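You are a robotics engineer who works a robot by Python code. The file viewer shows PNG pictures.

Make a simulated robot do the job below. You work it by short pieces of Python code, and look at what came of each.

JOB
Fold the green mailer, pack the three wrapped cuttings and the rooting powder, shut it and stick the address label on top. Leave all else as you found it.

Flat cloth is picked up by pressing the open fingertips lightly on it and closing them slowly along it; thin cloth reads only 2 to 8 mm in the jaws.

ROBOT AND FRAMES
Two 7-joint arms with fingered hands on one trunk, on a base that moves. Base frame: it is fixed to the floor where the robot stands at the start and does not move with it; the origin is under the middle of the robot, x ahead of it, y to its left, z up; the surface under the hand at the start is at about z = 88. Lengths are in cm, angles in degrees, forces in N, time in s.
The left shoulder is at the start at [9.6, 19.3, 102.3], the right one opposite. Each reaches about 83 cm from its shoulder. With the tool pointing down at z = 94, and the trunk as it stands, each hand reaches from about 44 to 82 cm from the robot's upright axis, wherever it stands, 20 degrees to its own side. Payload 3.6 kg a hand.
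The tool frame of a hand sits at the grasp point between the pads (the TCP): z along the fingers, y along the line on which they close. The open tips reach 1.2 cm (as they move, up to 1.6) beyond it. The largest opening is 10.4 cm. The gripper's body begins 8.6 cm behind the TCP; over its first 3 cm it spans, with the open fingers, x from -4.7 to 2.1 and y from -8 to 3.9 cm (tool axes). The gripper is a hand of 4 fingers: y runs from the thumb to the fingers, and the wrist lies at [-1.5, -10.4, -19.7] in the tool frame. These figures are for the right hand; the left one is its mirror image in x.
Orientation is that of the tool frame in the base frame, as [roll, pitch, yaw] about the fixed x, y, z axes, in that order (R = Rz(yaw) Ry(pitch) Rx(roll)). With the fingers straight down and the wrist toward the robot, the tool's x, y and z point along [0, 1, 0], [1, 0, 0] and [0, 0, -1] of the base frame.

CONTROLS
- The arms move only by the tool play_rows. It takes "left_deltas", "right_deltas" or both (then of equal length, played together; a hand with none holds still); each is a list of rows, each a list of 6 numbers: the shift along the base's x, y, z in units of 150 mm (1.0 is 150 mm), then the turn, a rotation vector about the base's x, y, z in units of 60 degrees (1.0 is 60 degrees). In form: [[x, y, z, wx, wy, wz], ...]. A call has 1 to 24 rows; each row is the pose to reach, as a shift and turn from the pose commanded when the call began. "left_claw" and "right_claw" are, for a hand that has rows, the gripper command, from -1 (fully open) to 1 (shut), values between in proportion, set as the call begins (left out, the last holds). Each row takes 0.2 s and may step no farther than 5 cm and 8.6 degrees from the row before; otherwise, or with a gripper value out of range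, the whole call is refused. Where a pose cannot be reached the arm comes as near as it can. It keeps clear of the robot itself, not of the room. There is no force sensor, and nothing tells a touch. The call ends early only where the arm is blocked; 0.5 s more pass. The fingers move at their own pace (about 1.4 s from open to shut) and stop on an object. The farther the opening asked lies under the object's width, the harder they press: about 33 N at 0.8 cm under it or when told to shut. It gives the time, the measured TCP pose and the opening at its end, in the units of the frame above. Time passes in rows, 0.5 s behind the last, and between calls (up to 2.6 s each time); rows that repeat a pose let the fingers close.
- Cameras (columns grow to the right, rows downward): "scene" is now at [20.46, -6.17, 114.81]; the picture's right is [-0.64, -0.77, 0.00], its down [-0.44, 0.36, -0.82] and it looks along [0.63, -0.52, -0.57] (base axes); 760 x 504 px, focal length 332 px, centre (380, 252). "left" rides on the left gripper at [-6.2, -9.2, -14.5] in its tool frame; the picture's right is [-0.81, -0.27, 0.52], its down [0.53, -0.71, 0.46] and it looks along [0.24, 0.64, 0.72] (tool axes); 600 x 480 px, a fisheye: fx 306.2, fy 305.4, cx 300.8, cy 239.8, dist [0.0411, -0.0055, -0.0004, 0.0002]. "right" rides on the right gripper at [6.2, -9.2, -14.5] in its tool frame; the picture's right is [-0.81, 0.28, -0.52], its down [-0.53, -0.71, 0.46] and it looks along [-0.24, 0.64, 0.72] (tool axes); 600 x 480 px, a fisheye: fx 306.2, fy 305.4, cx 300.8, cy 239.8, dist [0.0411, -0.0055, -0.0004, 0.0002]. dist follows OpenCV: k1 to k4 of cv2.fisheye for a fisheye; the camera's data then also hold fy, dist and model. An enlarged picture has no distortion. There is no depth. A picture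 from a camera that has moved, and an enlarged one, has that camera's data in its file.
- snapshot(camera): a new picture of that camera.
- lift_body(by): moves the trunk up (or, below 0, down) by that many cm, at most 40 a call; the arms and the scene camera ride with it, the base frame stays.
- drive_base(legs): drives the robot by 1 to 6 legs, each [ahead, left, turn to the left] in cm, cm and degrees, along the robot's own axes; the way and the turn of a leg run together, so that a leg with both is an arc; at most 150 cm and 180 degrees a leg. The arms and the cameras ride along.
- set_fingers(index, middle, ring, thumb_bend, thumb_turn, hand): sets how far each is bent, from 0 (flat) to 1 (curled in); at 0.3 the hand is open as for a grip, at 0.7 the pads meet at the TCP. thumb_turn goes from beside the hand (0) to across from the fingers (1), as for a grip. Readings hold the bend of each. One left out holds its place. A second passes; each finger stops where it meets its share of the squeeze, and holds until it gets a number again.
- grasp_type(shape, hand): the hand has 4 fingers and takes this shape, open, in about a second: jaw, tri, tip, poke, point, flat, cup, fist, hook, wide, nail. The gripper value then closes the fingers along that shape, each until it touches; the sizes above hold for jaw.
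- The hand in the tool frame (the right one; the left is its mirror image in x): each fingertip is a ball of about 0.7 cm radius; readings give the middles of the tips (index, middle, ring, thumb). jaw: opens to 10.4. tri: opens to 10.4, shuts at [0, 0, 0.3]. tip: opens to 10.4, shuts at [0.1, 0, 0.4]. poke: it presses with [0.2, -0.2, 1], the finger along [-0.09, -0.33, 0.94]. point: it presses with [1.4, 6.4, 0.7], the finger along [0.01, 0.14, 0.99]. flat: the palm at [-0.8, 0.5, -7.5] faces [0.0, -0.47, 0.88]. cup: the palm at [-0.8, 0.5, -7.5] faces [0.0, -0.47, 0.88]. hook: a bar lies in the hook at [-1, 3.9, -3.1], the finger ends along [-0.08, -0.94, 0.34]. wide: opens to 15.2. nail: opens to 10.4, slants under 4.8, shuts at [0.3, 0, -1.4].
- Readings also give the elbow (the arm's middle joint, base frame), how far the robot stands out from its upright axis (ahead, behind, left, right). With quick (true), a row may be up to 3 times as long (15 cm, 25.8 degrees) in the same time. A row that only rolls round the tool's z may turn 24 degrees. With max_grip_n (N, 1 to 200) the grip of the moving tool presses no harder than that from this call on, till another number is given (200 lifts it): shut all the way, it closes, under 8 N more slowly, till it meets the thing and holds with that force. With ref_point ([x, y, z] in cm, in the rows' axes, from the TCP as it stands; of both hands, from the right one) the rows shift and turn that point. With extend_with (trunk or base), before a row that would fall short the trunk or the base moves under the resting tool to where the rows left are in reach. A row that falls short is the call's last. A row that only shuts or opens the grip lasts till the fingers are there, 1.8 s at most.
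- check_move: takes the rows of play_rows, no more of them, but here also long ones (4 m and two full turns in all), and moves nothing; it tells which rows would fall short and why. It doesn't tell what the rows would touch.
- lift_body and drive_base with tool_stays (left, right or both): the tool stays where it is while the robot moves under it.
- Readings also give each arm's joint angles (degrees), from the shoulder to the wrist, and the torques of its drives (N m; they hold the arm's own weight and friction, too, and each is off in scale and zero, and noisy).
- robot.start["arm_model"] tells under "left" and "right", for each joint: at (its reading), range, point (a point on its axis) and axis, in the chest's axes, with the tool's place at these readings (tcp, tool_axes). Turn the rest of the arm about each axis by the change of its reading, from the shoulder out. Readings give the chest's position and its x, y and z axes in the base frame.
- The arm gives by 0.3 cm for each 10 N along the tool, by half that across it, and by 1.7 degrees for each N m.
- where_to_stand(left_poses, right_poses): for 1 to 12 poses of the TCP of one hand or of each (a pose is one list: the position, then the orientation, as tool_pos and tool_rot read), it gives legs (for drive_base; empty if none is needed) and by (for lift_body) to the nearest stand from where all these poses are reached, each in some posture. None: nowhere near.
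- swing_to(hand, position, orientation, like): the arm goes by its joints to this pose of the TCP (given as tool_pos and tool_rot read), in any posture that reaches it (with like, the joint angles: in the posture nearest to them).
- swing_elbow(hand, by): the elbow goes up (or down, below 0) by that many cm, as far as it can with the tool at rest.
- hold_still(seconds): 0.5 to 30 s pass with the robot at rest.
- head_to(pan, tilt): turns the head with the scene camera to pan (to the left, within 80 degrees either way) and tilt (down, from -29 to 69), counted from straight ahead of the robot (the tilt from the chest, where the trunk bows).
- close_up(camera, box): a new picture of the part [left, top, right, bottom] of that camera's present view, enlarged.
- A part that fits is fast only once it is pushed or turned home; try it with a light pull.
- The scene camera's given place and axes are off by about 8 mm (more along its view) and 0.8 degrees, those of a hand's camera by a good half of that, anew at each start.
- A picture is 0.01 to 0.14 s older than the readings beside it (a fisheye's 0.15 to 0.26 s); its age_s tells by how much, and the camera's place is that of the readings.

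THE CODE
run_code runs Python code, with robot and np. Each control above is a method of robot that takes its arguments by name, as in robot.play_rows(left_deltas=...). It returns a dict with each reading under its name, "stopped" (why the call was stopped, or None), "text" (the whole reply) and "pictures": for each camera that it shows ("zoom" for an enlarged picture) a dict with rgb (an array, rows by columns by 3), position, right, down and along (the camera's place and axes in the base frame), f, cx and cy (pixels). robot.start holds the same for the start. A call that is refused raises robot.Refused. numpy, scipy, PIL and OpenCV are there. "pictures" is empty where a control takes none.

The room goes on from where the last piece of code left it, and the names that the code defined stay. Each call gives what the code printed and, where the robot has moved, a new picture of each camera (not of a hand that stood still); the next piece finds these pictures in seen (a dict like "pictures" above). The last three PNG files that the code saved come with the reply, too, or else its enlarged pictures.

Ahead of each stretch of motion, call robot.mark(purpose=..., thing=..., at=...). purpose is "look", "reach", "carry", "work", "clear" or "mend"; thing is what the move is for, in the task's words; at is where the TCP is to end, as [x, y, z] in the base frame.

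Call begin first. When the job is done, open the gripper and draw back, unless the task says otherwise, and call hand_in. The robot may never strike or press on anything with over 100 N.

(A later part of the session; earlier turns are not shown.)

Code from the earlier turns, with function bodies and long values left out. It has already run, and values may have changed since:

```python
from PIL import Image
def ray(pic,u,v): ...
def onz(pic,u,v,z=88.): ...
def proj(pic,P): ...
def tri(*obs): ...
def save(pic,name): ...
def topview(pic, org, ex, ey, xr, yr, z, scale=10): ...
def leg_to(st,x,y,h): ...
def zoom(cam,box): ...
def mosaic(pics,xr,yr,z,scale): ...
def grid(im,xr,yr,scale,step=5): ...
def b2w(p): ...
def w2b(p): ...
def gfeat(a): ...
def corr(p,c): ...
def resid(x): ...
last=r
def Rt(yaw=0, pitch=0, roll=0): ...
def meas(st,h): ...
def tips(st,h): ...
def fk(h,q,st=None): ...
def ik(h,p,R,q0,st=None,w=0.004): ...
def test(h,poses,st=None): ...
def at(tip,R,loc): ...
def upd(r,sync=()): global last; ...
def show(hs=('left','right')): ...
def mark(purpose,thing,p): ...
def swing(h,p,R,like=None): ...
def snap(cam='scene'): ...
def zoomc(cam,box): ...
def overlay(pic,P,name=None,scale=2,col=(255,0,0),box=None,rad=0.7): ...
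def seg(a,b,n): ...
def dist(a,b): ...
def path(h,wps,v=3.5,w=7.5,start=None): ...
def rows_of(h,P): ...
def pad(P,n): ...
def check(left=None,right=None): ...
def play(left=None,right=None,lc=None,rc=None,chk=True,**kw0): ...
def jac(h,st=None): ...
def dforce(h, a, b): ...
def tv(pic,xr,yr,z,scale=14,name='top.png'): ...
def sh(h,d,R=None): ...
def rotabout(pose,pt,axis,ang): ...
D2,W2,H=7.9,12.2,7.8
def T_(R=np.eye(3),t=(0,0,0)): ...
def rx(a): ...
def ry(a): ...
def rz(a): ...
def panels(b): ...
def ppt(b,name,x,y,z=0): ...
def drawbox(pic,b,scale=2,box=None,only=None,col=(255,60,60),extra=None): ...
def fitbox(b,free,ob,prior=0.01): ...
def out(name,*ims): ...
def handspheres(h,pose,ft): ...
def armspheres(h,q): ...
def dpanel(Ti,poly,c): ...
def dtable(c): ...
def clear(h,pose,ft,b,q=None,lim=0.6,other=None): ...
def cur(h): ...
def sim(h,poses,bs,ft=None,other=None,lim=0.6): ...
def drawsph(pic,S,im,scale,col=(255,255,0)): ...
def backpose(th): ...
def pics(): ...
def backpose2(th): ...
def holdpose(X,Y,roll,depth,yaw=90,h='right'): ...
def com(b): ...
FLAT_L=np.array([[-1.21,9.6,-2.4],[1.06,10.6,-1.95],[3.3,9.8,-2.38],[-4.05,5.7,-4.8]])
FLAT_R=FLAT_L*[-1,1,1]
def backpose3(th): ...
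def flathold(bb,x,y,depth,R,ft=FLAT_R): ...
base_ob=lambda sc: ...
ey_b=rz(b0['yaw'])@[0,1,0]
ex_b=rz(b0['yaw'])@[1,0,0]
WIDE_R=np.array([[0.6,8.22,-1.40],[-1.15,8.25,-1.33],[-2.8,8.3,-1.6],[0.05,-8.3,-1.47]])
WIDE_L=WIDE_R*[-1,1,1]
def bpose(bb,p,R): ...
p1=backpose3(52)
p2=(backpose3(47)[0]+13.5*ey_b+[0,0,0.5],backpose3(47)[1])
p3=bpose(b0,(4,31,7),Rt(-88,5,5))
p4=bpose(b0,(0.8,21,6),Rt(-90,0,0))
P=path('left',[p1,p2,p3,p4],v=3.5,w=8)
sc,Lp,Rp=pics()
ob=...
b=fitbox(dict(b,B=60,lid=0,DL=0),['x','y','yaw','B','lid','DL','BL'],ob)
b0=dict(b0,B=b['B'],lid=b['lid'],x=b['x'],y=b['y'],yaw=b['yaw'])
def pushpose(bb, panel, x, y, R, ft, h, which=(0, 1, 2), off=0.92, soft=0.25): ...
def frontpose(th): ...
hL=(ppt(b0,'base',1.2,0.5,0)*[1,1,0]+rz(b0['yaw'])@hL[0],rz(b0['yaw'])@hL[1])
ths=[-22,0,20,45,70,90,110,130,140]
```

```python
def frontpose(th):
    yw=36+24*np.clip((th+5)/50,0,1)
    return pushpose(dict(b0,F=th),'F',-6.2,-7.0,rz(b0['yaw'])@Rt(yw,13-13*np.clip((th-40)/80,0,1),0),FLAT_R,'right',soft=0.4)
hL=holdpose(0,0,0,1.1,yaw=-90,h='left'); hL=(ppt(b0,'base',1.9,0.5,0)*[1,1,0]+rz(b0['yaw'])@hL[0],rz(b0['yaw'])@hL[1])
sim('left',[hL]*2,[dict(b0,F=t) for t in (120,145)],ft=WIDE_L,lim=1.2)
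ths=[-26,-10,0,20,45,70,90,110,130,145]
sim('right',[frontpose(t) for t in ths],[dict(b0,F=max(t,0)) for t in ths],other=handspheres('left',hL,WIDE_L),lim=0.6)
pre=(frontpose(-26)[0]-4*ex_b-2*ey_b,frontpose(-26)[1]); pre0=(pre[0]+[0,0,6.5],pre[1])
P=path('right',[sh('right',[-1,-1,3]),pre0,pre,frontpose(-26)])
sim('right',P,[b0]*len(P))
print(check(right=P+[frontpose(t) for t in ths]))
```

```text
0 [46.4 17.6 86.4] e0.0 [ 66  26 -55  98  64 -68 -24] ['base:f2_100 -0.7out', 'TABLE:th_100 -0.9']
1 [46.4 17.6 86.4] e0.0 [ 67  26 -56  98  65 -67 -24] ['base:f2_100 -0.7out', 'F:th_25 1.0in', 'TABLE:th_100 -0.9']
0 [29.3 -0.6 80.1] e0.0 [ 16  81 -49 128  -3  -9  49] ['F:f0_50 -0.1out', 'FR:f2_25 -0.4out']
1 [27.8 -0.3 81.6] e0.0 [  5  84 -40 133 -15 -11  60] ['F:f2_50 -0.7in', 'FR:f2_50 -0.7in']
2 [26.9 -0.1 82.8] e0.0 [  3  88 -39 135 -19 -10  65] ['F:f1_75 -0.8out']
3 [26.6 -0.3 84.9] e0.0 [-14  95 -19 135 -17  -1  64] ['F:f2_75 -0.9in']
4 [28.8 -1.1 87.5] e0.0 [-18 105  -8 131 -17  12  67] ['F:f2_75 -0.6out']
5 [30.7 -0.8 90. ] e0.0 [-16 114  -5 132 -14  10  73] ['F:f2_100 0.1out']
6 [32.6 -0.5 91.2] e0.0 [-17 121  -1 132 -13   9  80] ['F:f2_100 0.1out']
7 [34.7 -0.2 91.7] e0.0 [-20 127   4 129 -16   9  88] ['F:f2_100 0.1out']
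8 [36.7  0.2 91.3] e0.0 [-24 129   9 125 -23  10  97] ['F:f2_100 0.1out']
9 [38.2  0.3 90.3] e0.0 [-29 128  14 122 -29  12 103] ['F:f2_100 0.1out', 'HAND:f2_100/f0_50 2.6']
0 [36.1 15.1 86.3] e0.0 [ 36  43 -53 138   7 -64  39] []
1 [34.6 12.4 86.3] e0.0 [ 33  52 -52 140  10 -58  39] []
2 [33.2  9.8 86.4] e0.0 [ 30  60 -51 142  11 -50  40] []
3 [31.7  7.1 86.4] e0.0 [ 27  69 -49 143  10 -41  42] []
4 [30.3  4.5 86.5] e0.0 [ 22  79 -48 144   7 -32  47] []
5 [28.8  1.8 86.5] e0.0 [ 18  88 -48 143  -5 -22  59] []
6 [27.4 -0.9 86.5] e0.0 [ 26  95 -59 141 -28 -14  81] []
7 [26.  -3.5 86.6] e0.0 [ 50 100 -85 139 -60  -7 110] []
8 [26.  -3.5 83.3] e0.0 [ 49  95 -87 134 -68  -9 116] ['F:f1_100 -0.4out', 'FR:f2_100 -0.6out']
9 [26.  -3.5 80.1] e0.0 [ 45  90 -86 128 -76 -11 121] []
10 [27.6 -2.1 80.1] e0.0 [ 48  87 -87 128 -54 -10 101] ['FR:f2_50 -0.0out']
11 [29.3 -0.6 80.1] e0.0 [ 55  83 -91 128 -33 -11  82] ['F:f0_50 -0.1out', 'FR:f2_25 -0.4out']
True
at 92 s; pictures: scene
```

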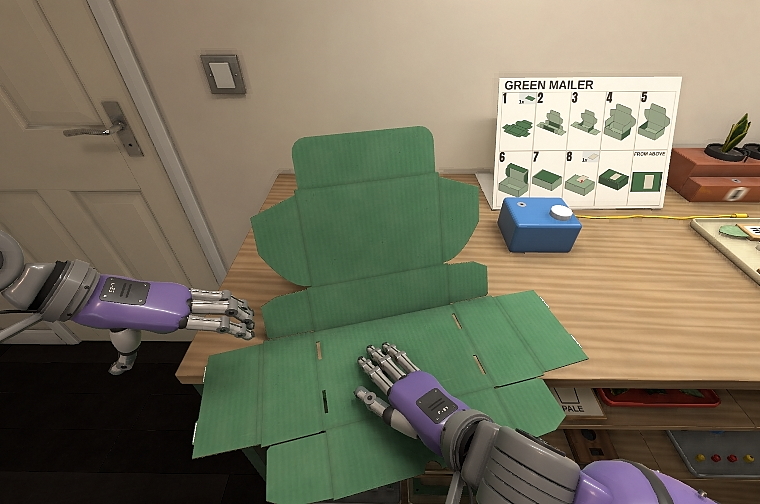

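```python
def robotB(st=None):
    x_,y_,h_=(st or last)['robot x, y, heading']; p=w2b([x_,y_,0]); return np.array([p[0],p[1],h_+50.5])
def drive(X,Y,Hd,**kw):
    p=b2w([X,Y,0]); r=upd(robot.drive_base(legs=[leg_to(last,p[0],p[1],Hd-50.5)],**kw),sync=('left','right')); print('robot',robotB()); return r
print(robotB())
mark('reach','green mailer: front wall',frontpose(-26)[0])
play(right=path('right',[sh('right',[0,-1,4])],v=2))
drive(-7.5,18.3,1.0)
def frontpose(th):
    return pushpose(dict(b0,F=th),'F',-6.2,-6.0,rz(b0['yaw'])@Rt(22+14*np.clip(th/90,0,1),13-13*np.clip((th-40)/80,0,1),0),FLAT_R,'right',soft=0.4)
pre=(frontpose(-24)[0]-5.5*ex_b-1.5*ey_b,frontpose(-24)[1]); pre0=(pre[0]+[0,0,6.5],pre[1])
Pr=path('right',[pre0,pre,frontpose(-24)],v=2.5)
Pl=path('left',[(hL[0]+[0,3,4.5],hL[1]),(hL[0]+[0,0,2],hL[1]),hL+(0.7,)],v=3.5)
print(len(Pl),len(Pr))
sim('right',Pr,[b0]*len(Pr)); sim('left',Pl,[b0]*len(Pl),ft=WIDE_L)
sim('right',[frontpose(t) for t in ths],[dict(b0,F=max(t,0)) for t in ths],other=handspheres('left',hL,WIDE_L),lim=0.6)
```

```text
[ 0.34 18.52  0.8 ]
robot [-7.4  18.03  1.4 ]
13 13
0 [28.5 12.8 87.2] e0.0 [ 35  49 -51 140  10 -61  39] []
1 [27.4 10.5 87.1] e0.0 [ 32  55 -49 142  10 -57  41] []
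2 [26.3  8.3 87.1] e0.0 [ 28  62 -47 143  10 -51  43] []
3 [25.3  6.  87. ] e0.2 [ 25  69 -46 144   7 -45  48] []
4 [24.2  3.8 86.9] e0.3 [ 22  77 -46 144   2 -38  55] []
5 [23.2  1.5 86.8] e0.3 [ 19  84 -48 144  -8 -32  66] []
6 [22.1 -0.7 86.7] e0.0 [ 18  91 -51 144 -22 -28  81] []
7 [22.1 -0.7 84.6] e0.0 [ 17  87 -52 140 -24 -27  80] []
8 [22.1 -0.7 82.4] e0.0 [ 16  84 -53 137 -26 -26  79] []
9 [22.1 -0.7 80.2] e0.0 [ 16  80 -53 133 -28 -25  79] []
10 [23.8  0.2 80.2] e0.0 [ 21  77 -56 132 -19 -26  71] []
11 [25.4  1.1 80.2] e0.0 [ 27  75 -58 131 -12 -27  65] ['F:f2_50 0.5out']
12 [27.1  2.1 80.2] e0.0 [ 32  72 -60 129  -6 -28  60] ['F:f2_50 -0.2out', 'FR:f2_50 0.4out']
0 [35.2 41.9 94.5] e0.0 [ 54  66 -33 111  97 -66 -48] []
1 [36.8 38.9 94. ] e0.0 [ 59  60 -38 110  92 -68 -43] []
2 [38.4 35.8 93.5] e0.0 [ 64  54 -42 107  88 -69 -40] []
3 [40.  32.8 93. ] e0.0 [ 69  49 -47 104  85 -69 -37] []
4 [41.6 29.7 92.4] e0.0 [ 72  43 -51 100  83 -69 -35] []
5 [43.2 26.7 91.9] e0.0 [ 76  38 -55  95  81 -68 -34] []
6 [44.8 23.6 91.4] e0.0 [ 79  32 -58  89  80 -67 -33] []
7 [46.4 20.6 90.9] e0.0 [ 82  26 -60  82  80 -67 -34] []
8 [46.4 19.1 89.7] e0.0 [ 81  24 -62  80  79 -65 -33] []
9 [46.4 17.6 88.4] e0.0 [ 81  22 -64  78  78 -63 -33] ['TABLE:th_100 1.1']
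10 [46.4 17.6 87.8] e0.0 [ 81  22 -64  77  78 -62 -34] ['base:th_100 0.2in', 'TABLE:th_100 0.4']
11 [46.4 17.6 87.1] e0.0 [ 81  22 -65  77  78 -61 -34] ['base:th_100 -0.5in', 'TABLE:th_100 -0.3']
12 [46.4 17.6 86.4] e0.0 [ 80  22 -65  76  78 -60 -35] ['base:f2_100 -0.7out', 'TABLE:th_100 -0.9']
0 [27.2  2.  80. ] e0.0 [ 20  69 -45 129   4 -28  47] ['F:f2_50 -0.0out', 'FR:f2_50 0.5out']
1 [25.8  2.5 81.6] e0.0 [ 17  71 -43 133   1 -30  49] ['F:f2_75 -0.5out']
2 [25.   3.  82.8] e0.0 [ 15  72 -43 136   0 -32  51] ['F:f1_75 -0.7out']
3 [24.5  3.3 84.9] e0.0 [ 18  75 -43 140   4 -32  49] ['F:f2_75 -0.6out']
4 [25.5  3.3 87.5] e0.0 [ 26  79 -45 141  19 -31  40] ['F:f2_75 0.1out']
5 [27.5  3.2 90. ] e0.0 [ 38  78 -46 140  43 -38  22] ['F:f2_100 0.1out']
6 [29.6  3.2 91.3] e0.0 [ 47  73 -46 136  57 -46  11] ['F:f2_100 0.1out']
7 [31.7  3.5 91.8] e0.0 [ 54  68 -46 132  61 -54   8] ['F:f2_100 0.1out']
8 [33.8  3.6 91.4] e0.0 [ 57  63 -48 128  63 -58   6] ['F:f2_100 0.1out']
9 [35.2  3.7 90.4] e0.0 [ 58  61 -49 124  63 -58   4] ['F:f1_100 0.0out', 'HAND:f2_100/f0_50 2.4']
at 94 s; pictures: scene, right, left
```

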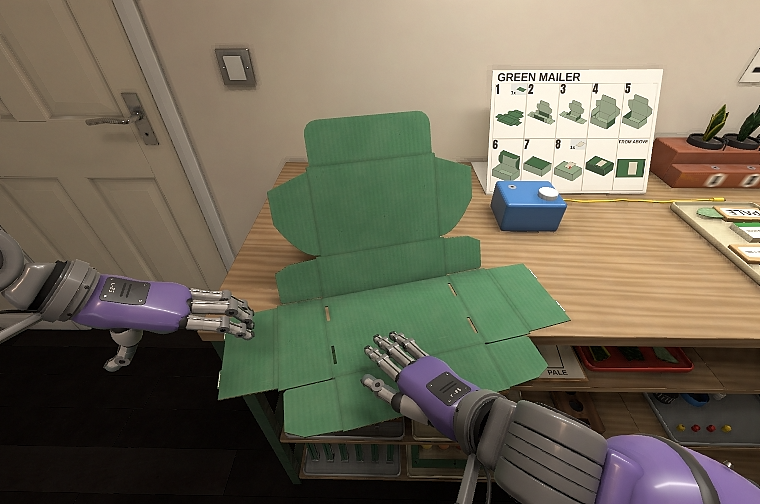

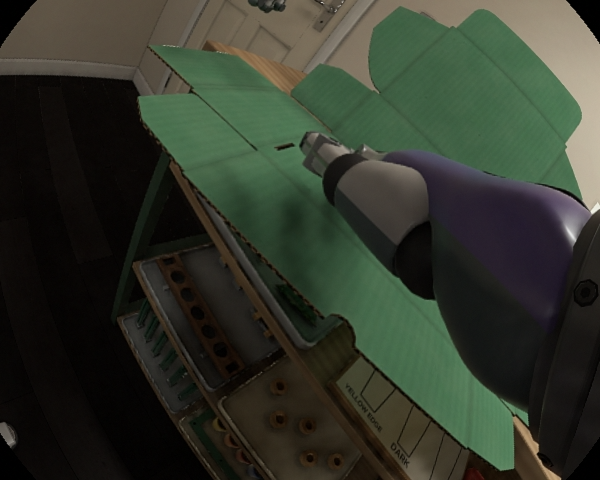

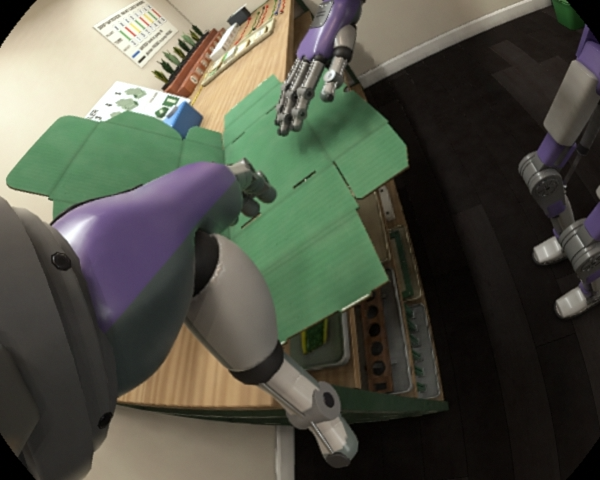

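```python
sc=snap()
ob=[(sc,'IL',-7.35,7.65,(219,400)),(sc,'IR',7.35,-7.65,(521,263)),(sc,'IR',-7.35,-7.65,(569,320)),(sc,'base',4.1,11.75,(328,313)),(sc,'base',-4.1,11.75,(333,354)),(sc,'base',4.1,-11.75,(453,289)),(sc,'base',-4.1,-11.75,(473,325)),(sc,'FR',-6.05,-7.4,(548,367))]
b=fitbox(b0,['x','y','yaw'],ob)
pre=(frontpose(-26)[0]-4.8*ex_b-2*ey_b,frontpose(-26)[1]); pre0=(pre[0]+[0,0,5.6],pre[1])
Pr=path('right',[([27.5,3,86],pre[1]),pre0,pre,frontpose(-26)],v=2.8)
sim('right',Pr[3:],[b0]*len(Pr))
play(left=Pl,right=Pr)
mark('work','green mailer: fold the front wall',frontpose(145)[0])
play(right=path('right',[frontpose(t) for t in np.arange(-18,71,8)])); show()
```

```text
{'x': 44.87, 'y': 16.28, 'yaw': 14.9} res [0.3 1.2 1.1 1.3 0.6 0.6 1.1 1.1]
0 [27.9  5.4 86.3] e0.0 [ 29  68 -47 139  13 -42  44] []
1 [27.5  3.  86. ] e0.0 [ 25  74 -45 138  11 -35  47] []
2 [26.   1.6 85.9] e0.0 [ 20  79 -43 140   5 -31  54] []
3 [24.6  0.3 85.8] e0.0 [ 15  84 -42 140  -5 -28  64] []
4 [23.1 -1.1 85.6] e0.0 [ 11  89 -43 141 -19 -26  78] []
5 [23.1 -1.1 82.8] e0.0 [ 11  84 -45 136 -20 -25  75] ['F:f2_100 0.2out', 'FR:f2_100 0.5out']
6 [23.1 -1.1 80. ] e0.0 [ 11  79 -46 131 -22 -23  73] []
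7 [25.2  0.5 80. ] e0.0 [ 20  75 -51 130 -11 -25  63] []
8 [27.2  2.  80. ] e0.0 [ 28  71 -56 129  -3 -28  56] ['F:f2_50 -0.0out', 'FR:f2_50 0.5out']
left tcp [46.66 17.39 87.39] dev [ 0.25 -0.18  0.96] rot dev [-0.64 -0.79  0.56] w 15.19 bend [0.14, 0.16, 0.13, 0.0, 1.0]
   tips [[48.1, 9.2, 89.1], [49.8, 9.7, 89.0], [51.5, 10.0, 89.3], [44.5, 25.5, 88.7]]
   q [73.9, 17.9, -52.4, 77.0, 69.5, -67.8, -36.6] tau [7.62, 0.18, -0.36, 1.36, -0.32, -1.01, -0.22] elbow [ 22.12  45.73 103.78]
right tcp [27.58  3.18 89.83] dev [ 0.12 -0.04 -0.18] rot dev [-0.01 -0.12 -0.13] w 0.0 bend [0.0, 0.0, 0.01, 0.71, 0.0]
   tips [[32.9, 10.7, 93.5], [35.3, 10.0, 93.2], [36.3, 7.7, 93.6], [28.0, 9.5, 95.3]]
   q [42.9, 78.3, -50.1, 139.9, 42.9, -37.0, 23.0] tau [6.82, 7.06, 5.84, 3.14, -0.05, 0.84, -0.01] elbow [  3.99 -30.66 114.32]
at 101 s; pictures: scene, right, left
```

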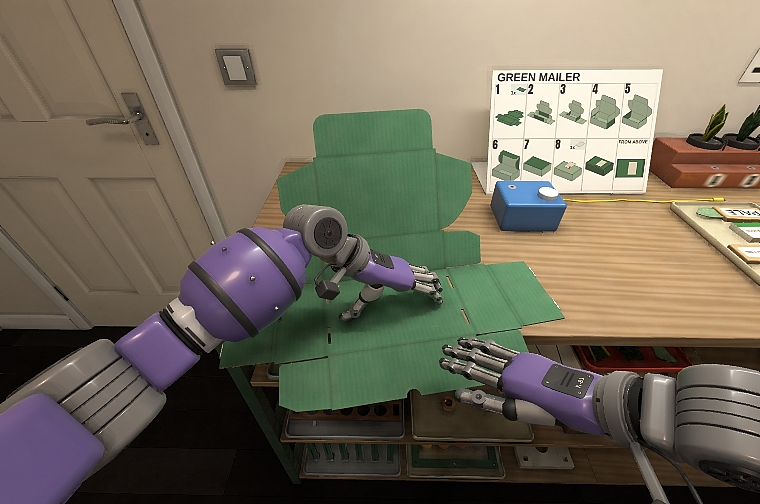

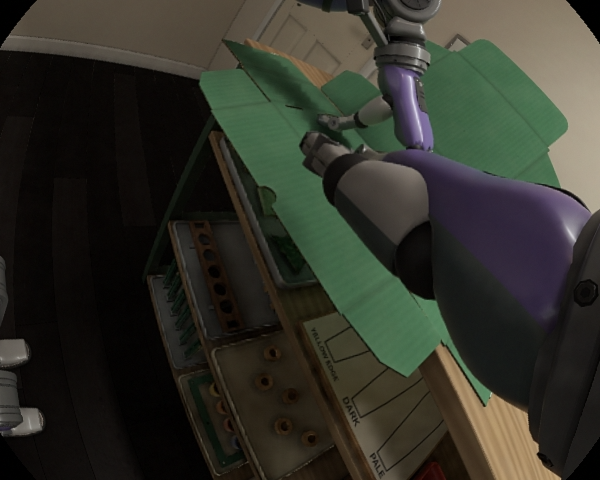

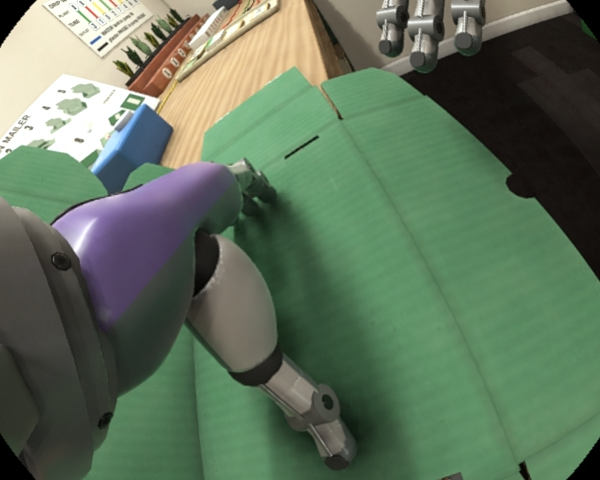

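```python
sc,Lp,Rp=pics()
ob=[(sc,'IL',-7.35,7.65,(220,367)),(sc,'IR',7.35,-7.65,(523,262)),(sc,'IR',-7.35,-7.65,(564,318)),(sc,'base',-4.1,11.75,(330,335)),(sc,'base',4.1,-11.75,(451,282)),(sc,'base',-4.1,-11.75,(466,316)),(sc,'FL',-6.05,7.4,(278,404)),(sc,'F',-H+1.1,0,(414,389)),(sc,'base',-D2,W2,(328,357)),
(Lp,'base',-4.1,-11.75,(302,147)),(Lp,'F',-H+1.1,0,(507,180)),(Lp,'IR',-7.35,-7.65,(295,68)),(Lp,'base',-D2,W2,(521,462)),(Lp,'FR',-6.05,-7.4,(380,69)),(Rp,'FR',-6.05,-7.4,(421,368)),(Rp,'FL',-6.05,7.4,(203,72)),(Rp,'IR',-7.35,-7.65,(486,405))]
b=fitbox(dict(b,F=10),['x','y','yaw','F'],ob)
out('a.png',drawbox(sc,b,2,(150,100,650,450)),drawbox(Lp,b,1))
```

```text
{'x': 47.48, 'y': 16.93, 'yaw': 10.7, 'F': -9.89} res [ 2.5  1.1  0.7  0.9  0.7  0.1  1.9  1.6  0.7  1.3  2.5  1.9  3.7  9.9 16.1  5.7  1.7]
at 101 s; pictures: a.png
```

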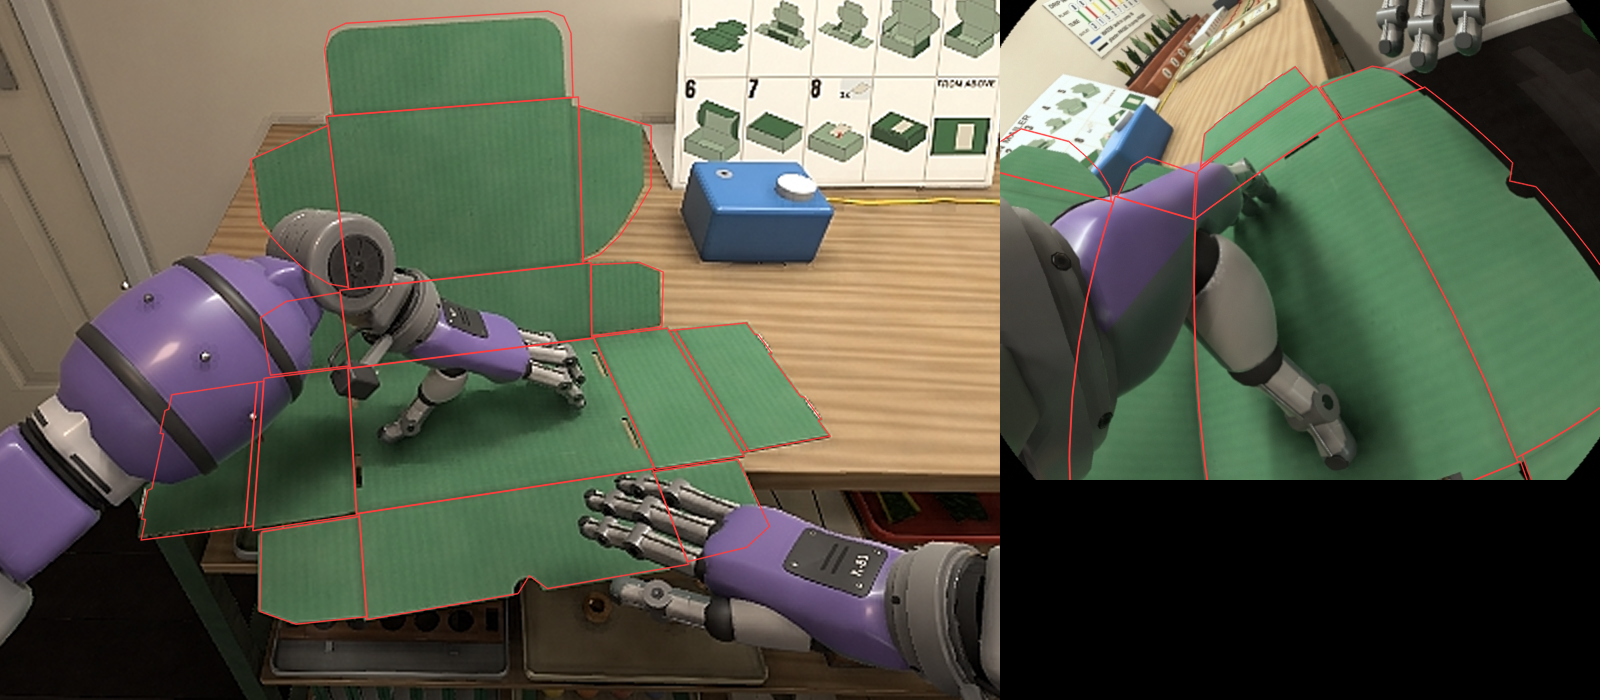

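```python
b=fitbox(dict(b,F=0),['x','y','yaw'],ob[:9])
b0=dict(b0,x=b['x'],y=b['y'],yaw=b['yaw'],F=0); ey_b=rz(b0['yaw'])@[0,1,0]; ex_b=rz(b0['yaw'])@[1,0,0]
def widehold(bb,x,y,depth,yaw,h,roll=0):
    H_=holdpose(0,0,roll,depth,yaw=yaw,h=h); Q=rz(bb['yaw'])
    return (ppt(bb,'base',x,y,0)*[1,1,0]+Q@H_[0],Q@H_[1])
hL=widehold(b0,1.7,0.5,1.1,-90,'left')
def frontpose(th):
    return pushpose(dict(b0,F=th),'F',-5.9,-5.5,rz(b0['yaw'])@Rt(22+14*np.clip(th/90,0,1),13-13*np.clip((th-40)/80,0,1),0),FLAT_R,'right',soft=0.4)
st=frontpose(-32); pre=(st[0]-5.8*ex_b-2*ey_b,st[1]); pre0=(pre[0]+[0.5,0,6.5],pre[1])
Pr=path('right',[pre0,pre,st],v=2.5)
Pl=path('left',[sh('left',[0.3,0,1.9]),(hL[0]+[0,0,1.9],hL[1]),hL],v=1.0)
print(len(Pl),len(Pr)); sim('right',Pr,[b0]*len(Pr),lim=1.0)
```

```text
{'x': 47.43, 'y': 16.91, 'yaw': 10.53} res [2.4 0.7 1.  1.  0.7 0.4 1.5 4.5 0.6]
6 9
0 [26.4  2.4 88.7] e0.0 [ 35  80 -49 141  27 -34  37] []
1 [25.4  1.6 87.5] e0.0 [ 26  82 -47 142  10 -33  52] []
2 [24.4  0.8 86.2] e0.0 [ 18  82 -45 143  -7 -34  67] []
3 [24.2  0.8 84. ] e0.0 [ 16  79 -46 139 -10 -33  67] ['F:f1_100 -0.2in', 'FR:f2_100 0.4in']
4 [24.   0.8 81.9] e0.0 [ 15  76 -47 136 -13 -31  66] []
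5 [23.9  0.8 79.7] e0.0 [ 14  73 -47 132 -16 -30  67] []
6 [25.7  1.8 79.7] e0.0 [ 20  70 -50 130 -10 -31  61] []
7 [27.4  2.8 79.7] e0.0 [ 25  67 -53 129  -4 -32  56] ['F:f2_50 0.5out', 'FR:f2_50 0.7out']
8 [29.2  3.8 79.7] e0.0 [ 30  64 -55 127   0 -34  53] ['F:f2_25 0.1out', 'FR:f2_25 0.4out']
at 101 s; pictures: none, as the robot has not moved
```

```python
Rf=rz(b0['yaw'])@Rt(25,13,0)
st=frontpose(-30)
Pr=path('right',[at(ppt(b0,'base',-17.8,-9,2.6),Rf,FLAT_R[1]),at(ppt(b0,'base',-17.8,-9,-2.2),Rf,FLAT_R[1]),at(ppt(b0,'base',-15.8,-7.5,-3.6),Rf,FLAT_R[1]),st],v=2.2)
print(len(Pl),len(Pr)); sim('right',Pr,[b0]*len(Pr),lim=1.0)
bad=any(clear('right',p,FLAT_R,b0,lim=0.7) for p in Pr[:-2]); print(bad)
if not bad:
    mark('mend','green mailer: get under the front wall',st[0])
    play(left=Pl,right=Pr)
    mark('work','green mailer: fold the front wall',frontpose(145)[0])
    play(right=path('right',[frontpose(t) for t in np.arange(-22,67,8)])); show()
```

```text
6 12
0 [26.3  2.4 89.1] e0.0 [ 37  81 -50 141  32 -33  33] []
1 [25.2  1.6 88.3] e0.0 [ 31  84 -49 142  18 -30  45] []
2 [24.   0.7 87.4] e0.0 [ 25  86 -49 143   2 -29  59] []
3 [22.9 -0.1 86.5] e0.0 [ 21  88 -51 143 -15 -30  74] []
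4 [22.9 -0.1 84.9] e0.0 [ 20  85 -52 141 -17 -29  74] []
5 [22.9 -0.1 83.3] e0.0 [ 19  83 -52 138 -18 -28  74] []
6 [22.9 -0.1 81.7] e0.0 [ 18  80 -53 135 -20 -27  73] []
7 [23.8  0.8 81. ] e0.0 [ 21  77 -55 134 -16 -28  68] []
8 [24.6  1.8 80.3] e0.0 [ 24  74 -56 132 -13 -29  64] []
9 [26.1  2.5 80.2] e0.0 [ 28  71 -58 130  -8 -31  61] ['F:f2_75 1.0out']
10 [27.6  3.2 80. ] e0.0 [ 31  68 -59 129  -5 -33  59] ['F:f2_50 0.1out', 'FR:f2_50 0.7out']
11 [29.   3.9 79.9] e0.0 [ 34  66 -59 127  -2 -34  57] ['F:f2_25 0.1out', 'FR:f2_25 0.5out']
False
left tcp [48.72 17.49 87.38] dev [ 0.26 -0.11  0.95] rot dev [-0.79 -0.76  0.37] w 15.19 bend [0.14, 0.15, 0.13, 0.0, 1.0]
   tips [[49.6, 9.3, 89.1], [51.4, 9.5, 89.0], [53.1, 9.8, 89.3], [47.2, 25.8, 88.8]]
   q [77.8, 15.1, -53.4, 67.7, 74.4, -68.4, -45.5] tau [8.48, 0.52, -0.19, 0.8, -0.7, -0.77, -0.29] elbow [ 23.8   44.2  105.42]
right tcp [28.45  4.91 89.18] dev [-0.03 -0.18 -0.22] rot dev [ 0.03  0.41 -0.09] w 0.0 bend [0.0, 0.01, 0.02, 0.71, 0.0]
   tips [[34.3, 12.0, 92.9], [36.7, 11.0, 92.7], [37.3, 8.8, 92.9], [29.3, 11.1, 94.7]]
   q [50.0, 73.4, -58.7, 140.0, 32.7, -41.9, 34.5] tau [9.33, 5.17, 8.03, 4.14, -0.75, 1.69, -0.07] elbow [  5.56 -30.02 112.46]
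at 107 s; pictures: scene, right, left
```

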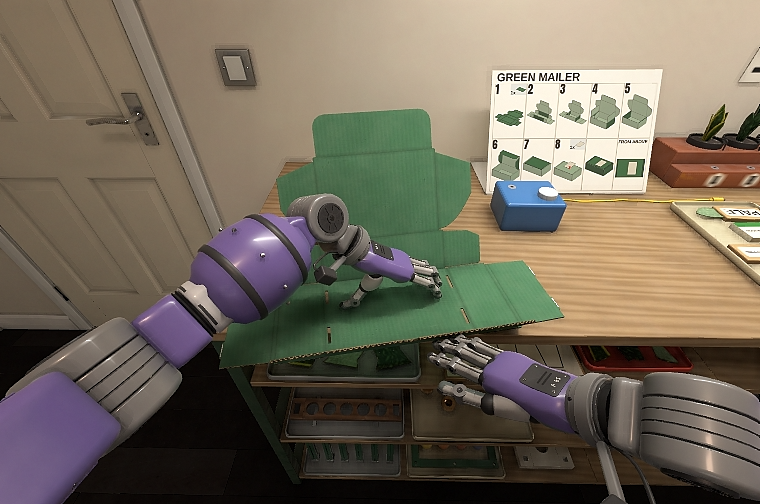

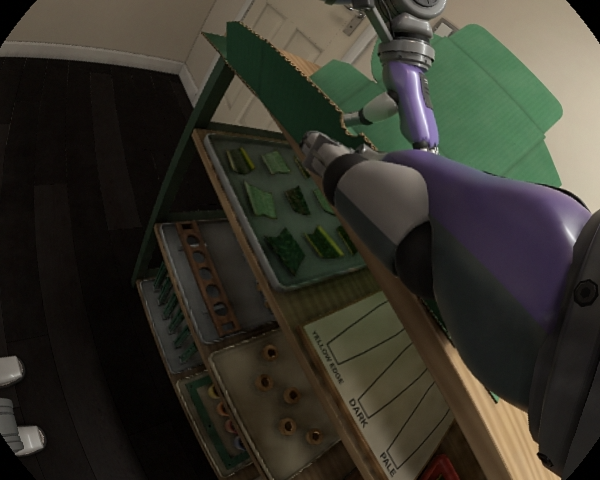

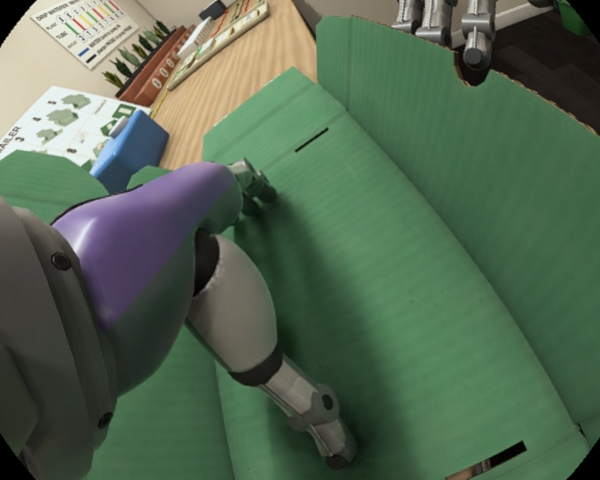

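```python
play(right=path('right',[frontpose(t) for t in list(np.arange(74,147,8))+[150,150,150]])); show()
sc,Lp,Rp=pics(); Image.fromarray(np.hstack([sc['rgb'][:480],Lp['rgb']])).save('b.png')
mark('clear','green mailer: front wall',frontpose(50)[0])
play(right=path('right',[frontpose(t) for t in (135,115,95,75,55)]+[(frontpose(50)[0]-1.0*ex_b,frontpose(50)[1])]))
```

```text
left tcp [48.71 17.46 87.39] dev [ 0.24 -0.13  0.96] rot dev [-0.89 -0.78  0.47] w 15.19 bend [0.14, 0.16, 0.13, 0.0, 1.0]
   tips [[49.6, 9.2, 89.1], [51.3, 9.6, 88.9], [53.1, 9.8, 89.3], [47.1, 25.8, 88.8]]
   q [77.7, 15.0, -53.4, 67.4, 74.5, -68.2, -45.7] tau [8.84, 0.71, -0.36, 0.62, -0.6, -1.2, -0.26] elbow [ 23.79  43.98 105.57]
right tcp [36.55  4.93 90.16] dev [-0.13  0.    0.32] rot dev [ 1.18 -1.52  0.68] w 0.0 bend [0.0, 0.0, 0.0, 0.71, 0.0]
   tips [[42.1, 12.7, 92.8], [44.2, 12.2, 92.4], [45.8, 10.0, 93.4], [37.3, 11.7, 95.1]]
   q [67.7, 61.5, -60.9, 122.4, 58.5, -52.2, 12.0] tau [9.3, 4.85, 6.67, 0.62, -0.56, 0.46, 0.3] elbow [ 11.99 -26.82 110.41]
at 112 s; pictures: scene, right, b.png
```

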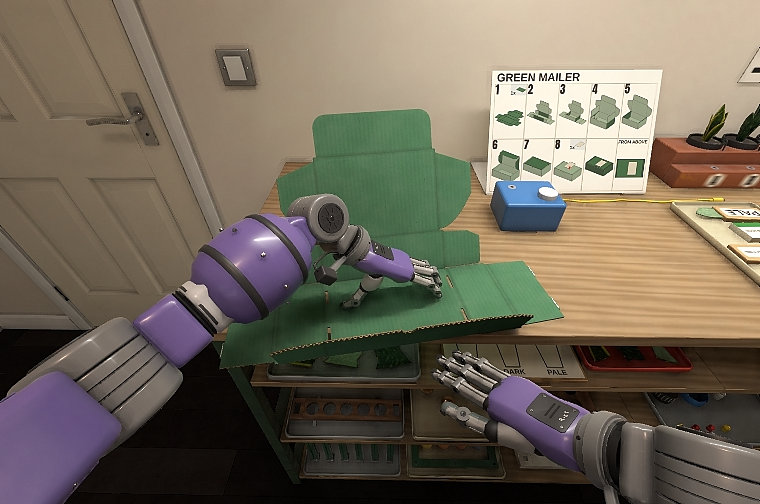

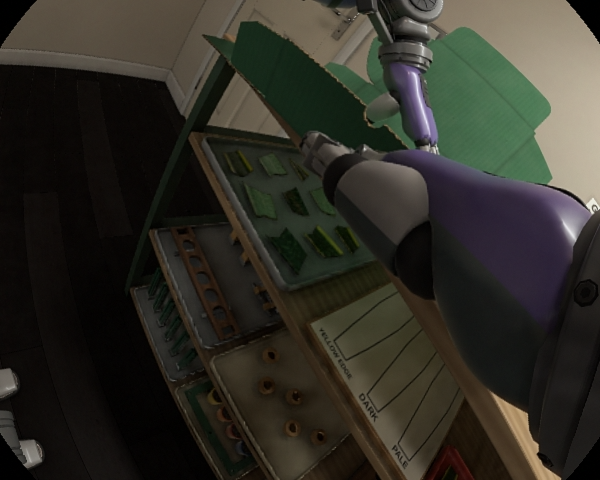

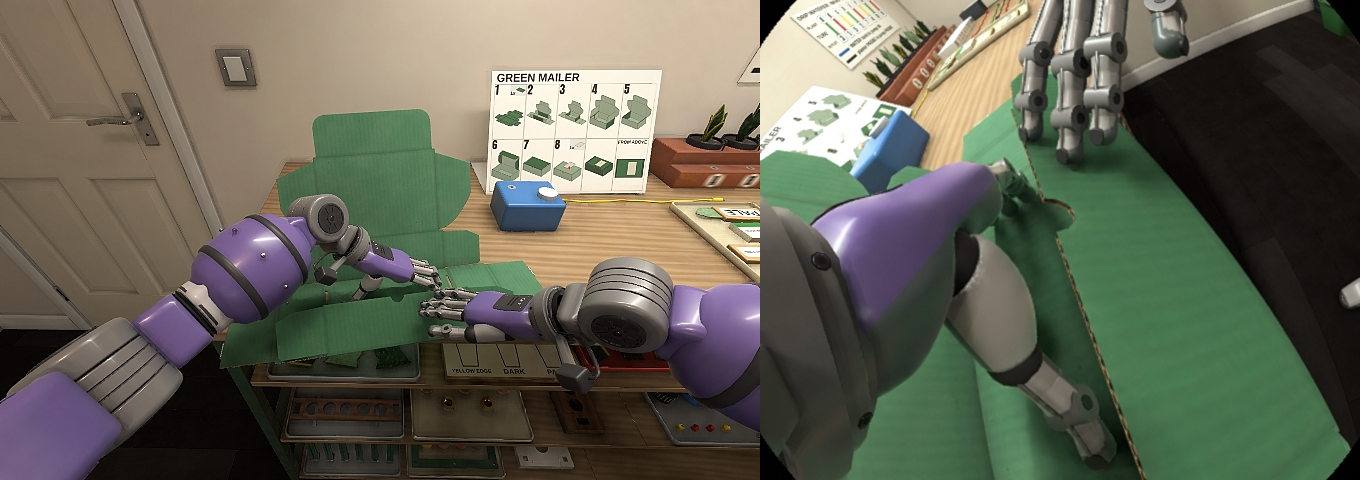

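```python
sc,Lp,Rp=pics()
ob=[(sc,'IL',-7.35,7.65,(220,367)),(sc,'IR',7.35,-7.65,(523,262)),(sc,'IR',-7.35,-7.65,(564,318)),(sc,'base',-4.1,11.75,(329,334)),(sc,'base',4.1,-11.75,(451,282)),(sc,'base',-4.1,-11.75,(465,315)),
(sc,'FL',-6.05,7.4,(272,354)),(sc,'FR',-6.05,-7.4,(533,316)),(sc,'F',-H,0,(407,330)),(sc,'FR',-.3,-7.4,(522,326)),
(sc,'DR',12.3,-6.9,(471,163)),(sc,'tuck',7.3,0,(372,111)),(sc,'lid',15.35,11.2,(314,158)),(sc,'lid',15.35,-11.2,(434,148)),(sc,'BR',6.05,-7.4,(479,234)),(sc,'lid',0,-11.2,(441,231)),
(Rp,'FL',-6.05,7.4,(240,21)),(Rp,'F',-H+1.1,0,(369,126)),(Rp,'tuck',6.8,10.1,(466,27)),(Rp,'tuck',6.8,-10.1,(551,108))]
b=fitbox(dict(b0,F=70),['x','y','yaw','F','B','lid'],ob)
out('a.png',drawbox(sc,b,2,(150,100,650,450)),drawbox(Lp,b,1))
```

```text
{'x': 47.7, 'y': 16.93, 'yaw': 10.31, 'F': 68.3, 'B': 60.34, 'lid': -0.77} res [0.5 1.2 0.6 0.3 0.7 0.6 0.9 1.1 3.7 4.1 0.4 0.6 0.5 1.5 0.9 1.6 4.3 2.3 1.  2. ]
at 112 s; pictures: a.png
```

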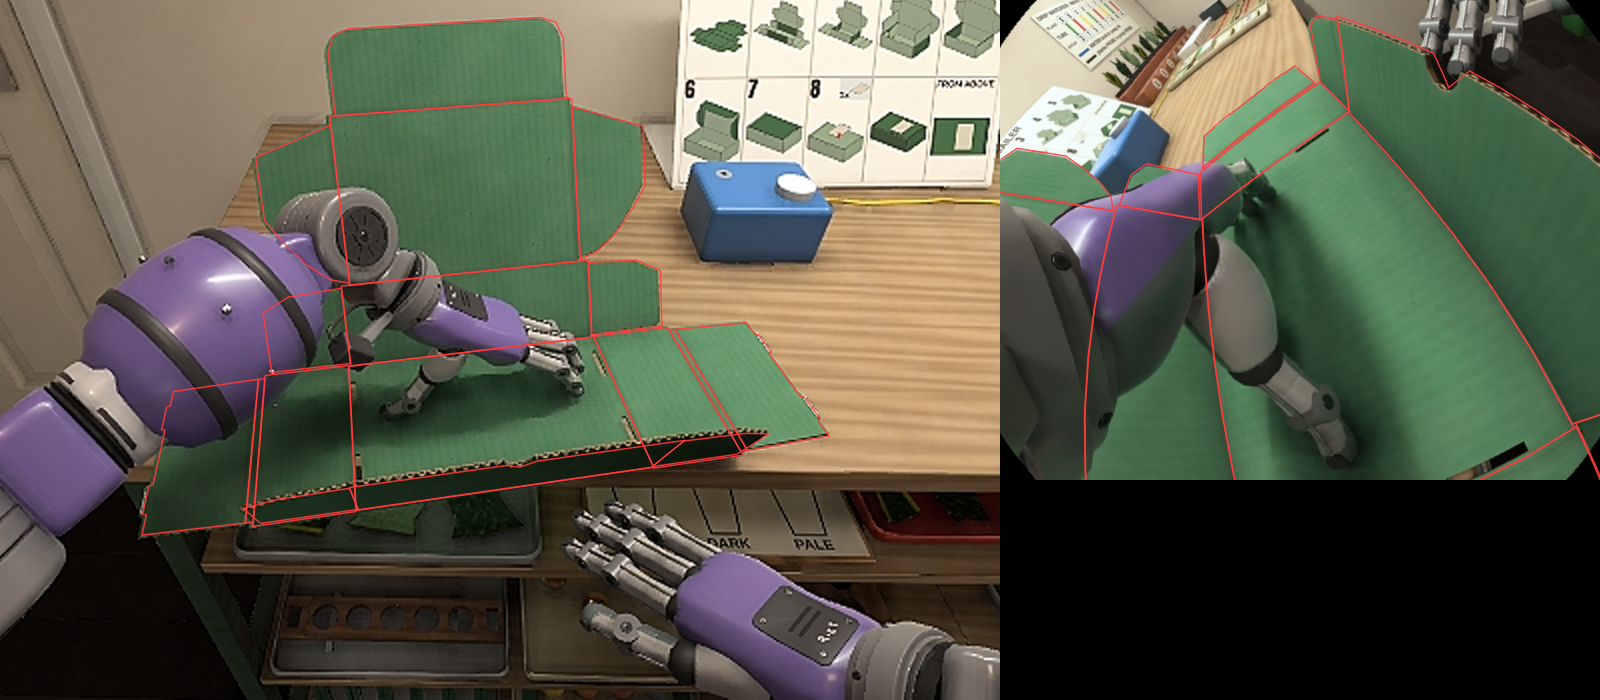

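```python
b1=dict(b,x=46.2,y=17.5,yaw=0,lid=0)
sq=widehold(b1,-7.9+0.62,0,-0.12,-88,'left')
hL=widehold(b1,1.0,5.3,1.0,-90,'left')
Pl=path('left',[sh('left',[0,0,1.25]),(np.r_[41.3,17.3,sq[0][2]],sq[1],1.5),sq+(0.8,),(sq[0]+[2,0.5,0.6],sq[1],2),(hL[0]+[0,0,1.6],hL[1],2.5),hL+(0.8,)])
def earpose(bb,name,e,h,yw,u=1.8,v=5.6,pit=8):
    s=1 if name[1]=='L' else -1; sx=-1 if name[0]=='F' else 1
    return pushpose(dict(bb,**{name:e}),name,sx*u,s*v,rz(bb['yaw'])@Rt(yw,pit,0),FLAT_L if h=='left' else FLAT_R,h,soft=0.35)
def FRp(e): return earpose(b1,'FR',e,'right',55+35*np.clip(e/110,0,1))
def BRp(e): return earpose(b1,'BR',e,'right',72,u=2.2)
oth=handspheres('left',hL,WIDE_L)
es=[-18,0,30,60,90,115,140]
sim('right',[FRp(e) for e in es],[dict(b1,FR=max(e,0)) for e in es],other=oth)
sim('right',[BRp(e) for e in [-25]+es],[dict(b1,BR=max(e,0),FR=69) for e in [-25]+es],other=oth)
pr=(FRp(-18)[0]+[-3,-1,0],FRp(-18)[1])
Pr=path('right',[sh('right',[-2,-5,0]),pr],v=1.5)
sim('right',Pr,[b1]*len(Pr))
print(len(Pl),len(Pr))
```

```text
0 [27.1 -5.3 85.2] e0.0 [ 40  88 -56 124  91 -17 -34] []
1 [28.7 -5.9 85.8] e0.0 [ 41  87 -54 122  96 -20 -38] ['FR:f2_100 0.1out']
2 [32.7 -7.2 86.9] e0.0 [ 45  79 -46 110 111 -38 -59] ['FR:f2_100 0.0out']
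3 [37.3 -7.3 88. ] e0.0 [ 54  68 -44  96 111 -57 -67] ['FR:f1_100 0.0out']
4 [40.8 -5.5 88.5] e0.0 [ 64  57 -46  84 108 -71 -73] ['FR:f1_100 0.0out']
5 [42.6 -2.8 88.4] e0.0 [ 70  50 -49  78 107 -76 -77] ['FR:f1_100 0.0out']
6 [42.7 -0.1 87.8] e0.0 [ 70  48 -50  79 105 -73 -74] ['FR:f0_100 0.0out']
0 [56.3 -8.3 84.8] e1.1 [ 91  25 -57  11 110 -75 -99] ['BR:f0_50 0.1out', 'TABLE:f1_100 -0.5']
1 [55.8 -8.6 85.1] e0.8 [ 91  25 -55  11 108 -76 -99] ['BR:f0_50 -0.1out', 'TABLE:f1_100 -0.2']
2 [54.3 -9.2 86. ] e0.0 [ 87  31 -52  23 106 -77 -94] ['BR:f0_75 -0.8in', 'TABLE:f1_100 0.6']
3 [51.8 -8.9 87.4] e0.0 [ 79  41 -50  48 106 -73 -81] ['BR:f0_75 -0.4out']
4 [49.5 -7.3 88.6] e0.0 [ 75  47 -48  63 105 -70 -72] ['BR:f0_100 0.0out']
5 [46.9 -4.8 89.4] e0.0 [ 70  51 -47  76 103 -66 -64] ['BR:f1_100 0.0out']
6 [46.1 -2.3 89.4] e0.0 [ 69  51 -47  81 101 -64 -59] ['FR:th_100 0.3in', 'BR:f1_100 0.0out']
7 [46.1  0.7 88.7] e0.0 [ 68  48 -48  83  97 -62 -56] ['FR:th_50 0.4out', 'BR:f2_100 0.0out']
0 [25.8  3.8 87.9] e0.0 [ 39  78 -58 143  14 -36  47] []
1 [25.3  2.6 87.9] e0.0 [ 38  82 -58 143  12 -32  50] []
2 [24.8  1.3 87.9] e0.0 [ 36  85 -58 143   9 -29  53] []
3 [24.3  0.1 87.9] e0.0 [ 35  89 -58 142   5 -25  57] []
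4 [24.3 -1.2 87.3] e0.0 [ 35  91 -58 140  10 -20  51] []
5 [24.2 -2.5 86.8] e0.0 [ 33  92 -56 137  19 -14  41] []
6 [24.2 -3.8 86.3] e0.0 [ 27  93 -51 134  35 -10  24] []
7 [24.2 -5.1 85.7] e0.0 [  1  97 -26 131  43  -4  17] []
8 [24.1 -6.3 85.2] e0.0 [-11 103 -18 128  42   3  18] []
18 9
at 112 s; pictures: none, as the robot has not moved
```

```python
pr=(FRp(-18)[0]+[-1.5,-1,0.3],FRp(-18)[1])
Pr=path('right',[pr],v=1.3)
mark('work','green mailer: square the blank at the bench edge',hL[0])
play(left=Pl,right=Pr); show()
```

```text
left tcp [46.65 22.66 87.37] dev [-0.   -0.12  0.84] rot dev [-0.52 -0.4   0.4 ] w 15.19 bend [0.14, 0.15, 0.13, 0.0, 1.0]
   tips [[46.0, 14.4, 89.0], [47.8, 14.3, 89.1], [49.6, 14.3, 89.2], [46.4, 31.2, 88.8]]
   q [76.4, 20.6, -50.9, 69.3, 81.3, -75.9, -59.2] tau [9.48, 1.21, 0.76, 1.44, -0.87, 0.09, -0.27] elbow [ 22.79  47.08 105.19]
right tcp [25.56 -6.39 85.54] dev [-0.07 -0.06  0.03] rot dev [-0.   0.  -0.2] w 0.0 bend [0.0, 0.0, 0.0, 0.71, 0.0]
   tips [[29.8, 1.8, 89.2], [32.3, 1.3, 88.9], [33.6, -0.6, 89.2], [25.1, -0.1, 91.0]]
   q [45.0, 92.0, -64.2, 125.7, 98.7, -13.4, -42.5] tau [4.89, 10.02, 5.63, 2.13, 0.21, 0.66, 0.02] elbow [  1.2  -32.   120.74]
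at 116 s; pictures: scene, right, left
```

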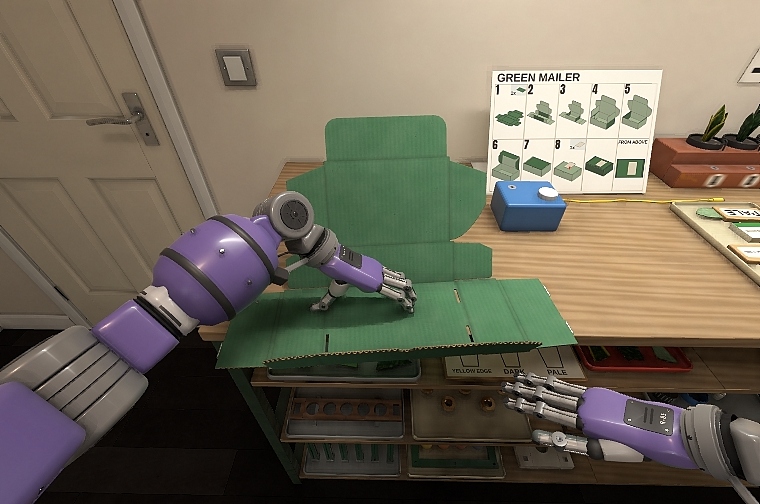

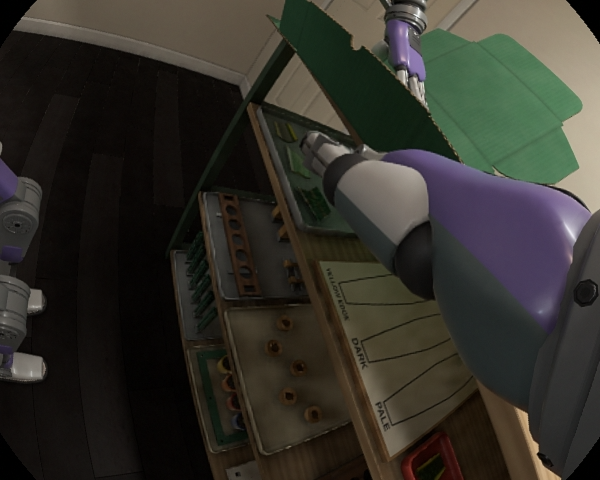

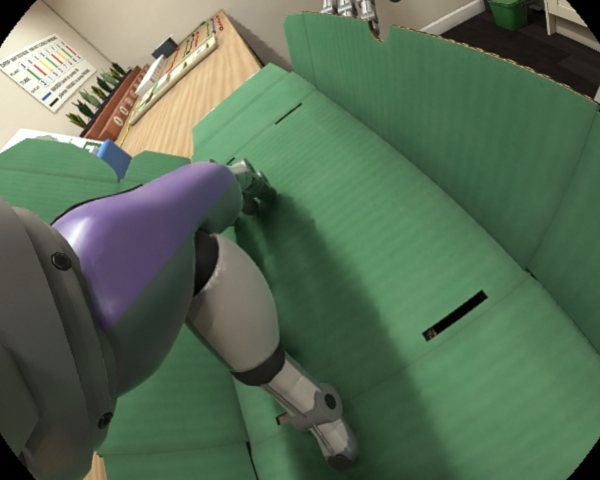

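```python
sc,Lp,Rp=pics()
ob=[(sc,'IL',-7.35,7.65,(215,368)),(sc,'IR',7.35,-7.65,(541,280)),(sc,'IR',-7.35,-7.65,(577,343)),(sc,'base',-4.1,11.75,(327,343)),(sc,'base',4.1,-11.75,(457,296)),(sc,'base',-4.1,-11.75,(469,333)),
(sc,'FL',-6.05,7.4,(264,362)),(sc,'FR',-6.05,-7.4,(543,345)),(sc,'F',-H,0,(405,348)),
(sc,'DR',12.3,-6.9,(487,171)),(sc,'tuck',7.3,0,(385,116)),(sc,'lid',15.35,11.2,(324,161)),(sc,'lid',15.35,-11.2,(448,157)),(sc,'BR',6.05,-7.4,(491,247)),(sc,'lid',0,-11.2,(453,241)),(Lp,'base',-4.1,11.75,(455,315)),(Lp,'F',-H+1.1,0,(383,41))]
b=fitbox(b1,['x','y','yaw','F','B','lid'],ob)
b1=dict(b,lid=0)
Pr=path('right',[FRp(-15)]+[FRp(e) for e in list(np.arange(0,141,14))+[150,150]],v=2.0)
mark('work','green mailer: fold the right front ear',Pr[-1][0])
play(right=Pr); show(['right'])
```

```text
{'x': 44.99, 'y': 16.62, 'yaw': 5.36, 'F': 67.14, 'B': 58.79, 'lid': 0.65} res [1.3 3.8 0.8 0.3 0.7 1.4 0.9 2.3 3.1 1.9 0.4 0.7 1.  1.6 3.5 2.8 1.2]
right tcp [42.55 -0.51 87.72] dev [0.09 0.01 0.13] rot dev [ 0.01 -0.1  -0.26] w 0.0 bend [0.0, 0.0, 0.0, 0.71, 0.0]
   tips [[40.6, 8.5, 91.6], [42.6, 9.8, 91.2], [45.0, 9.1, 91.4], [38.1, 4.0, 93.2]]
   q [76.8, 48.8, -60.3, 75.8, 112.0, -73.7, -81.0] tau [14.2, 4.13, 7.26, 2.35, 0.9, -0.02, -0.01] elbow [ 17.97 -22.41 109.48]
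at 120 s; pictures: scene, right
```

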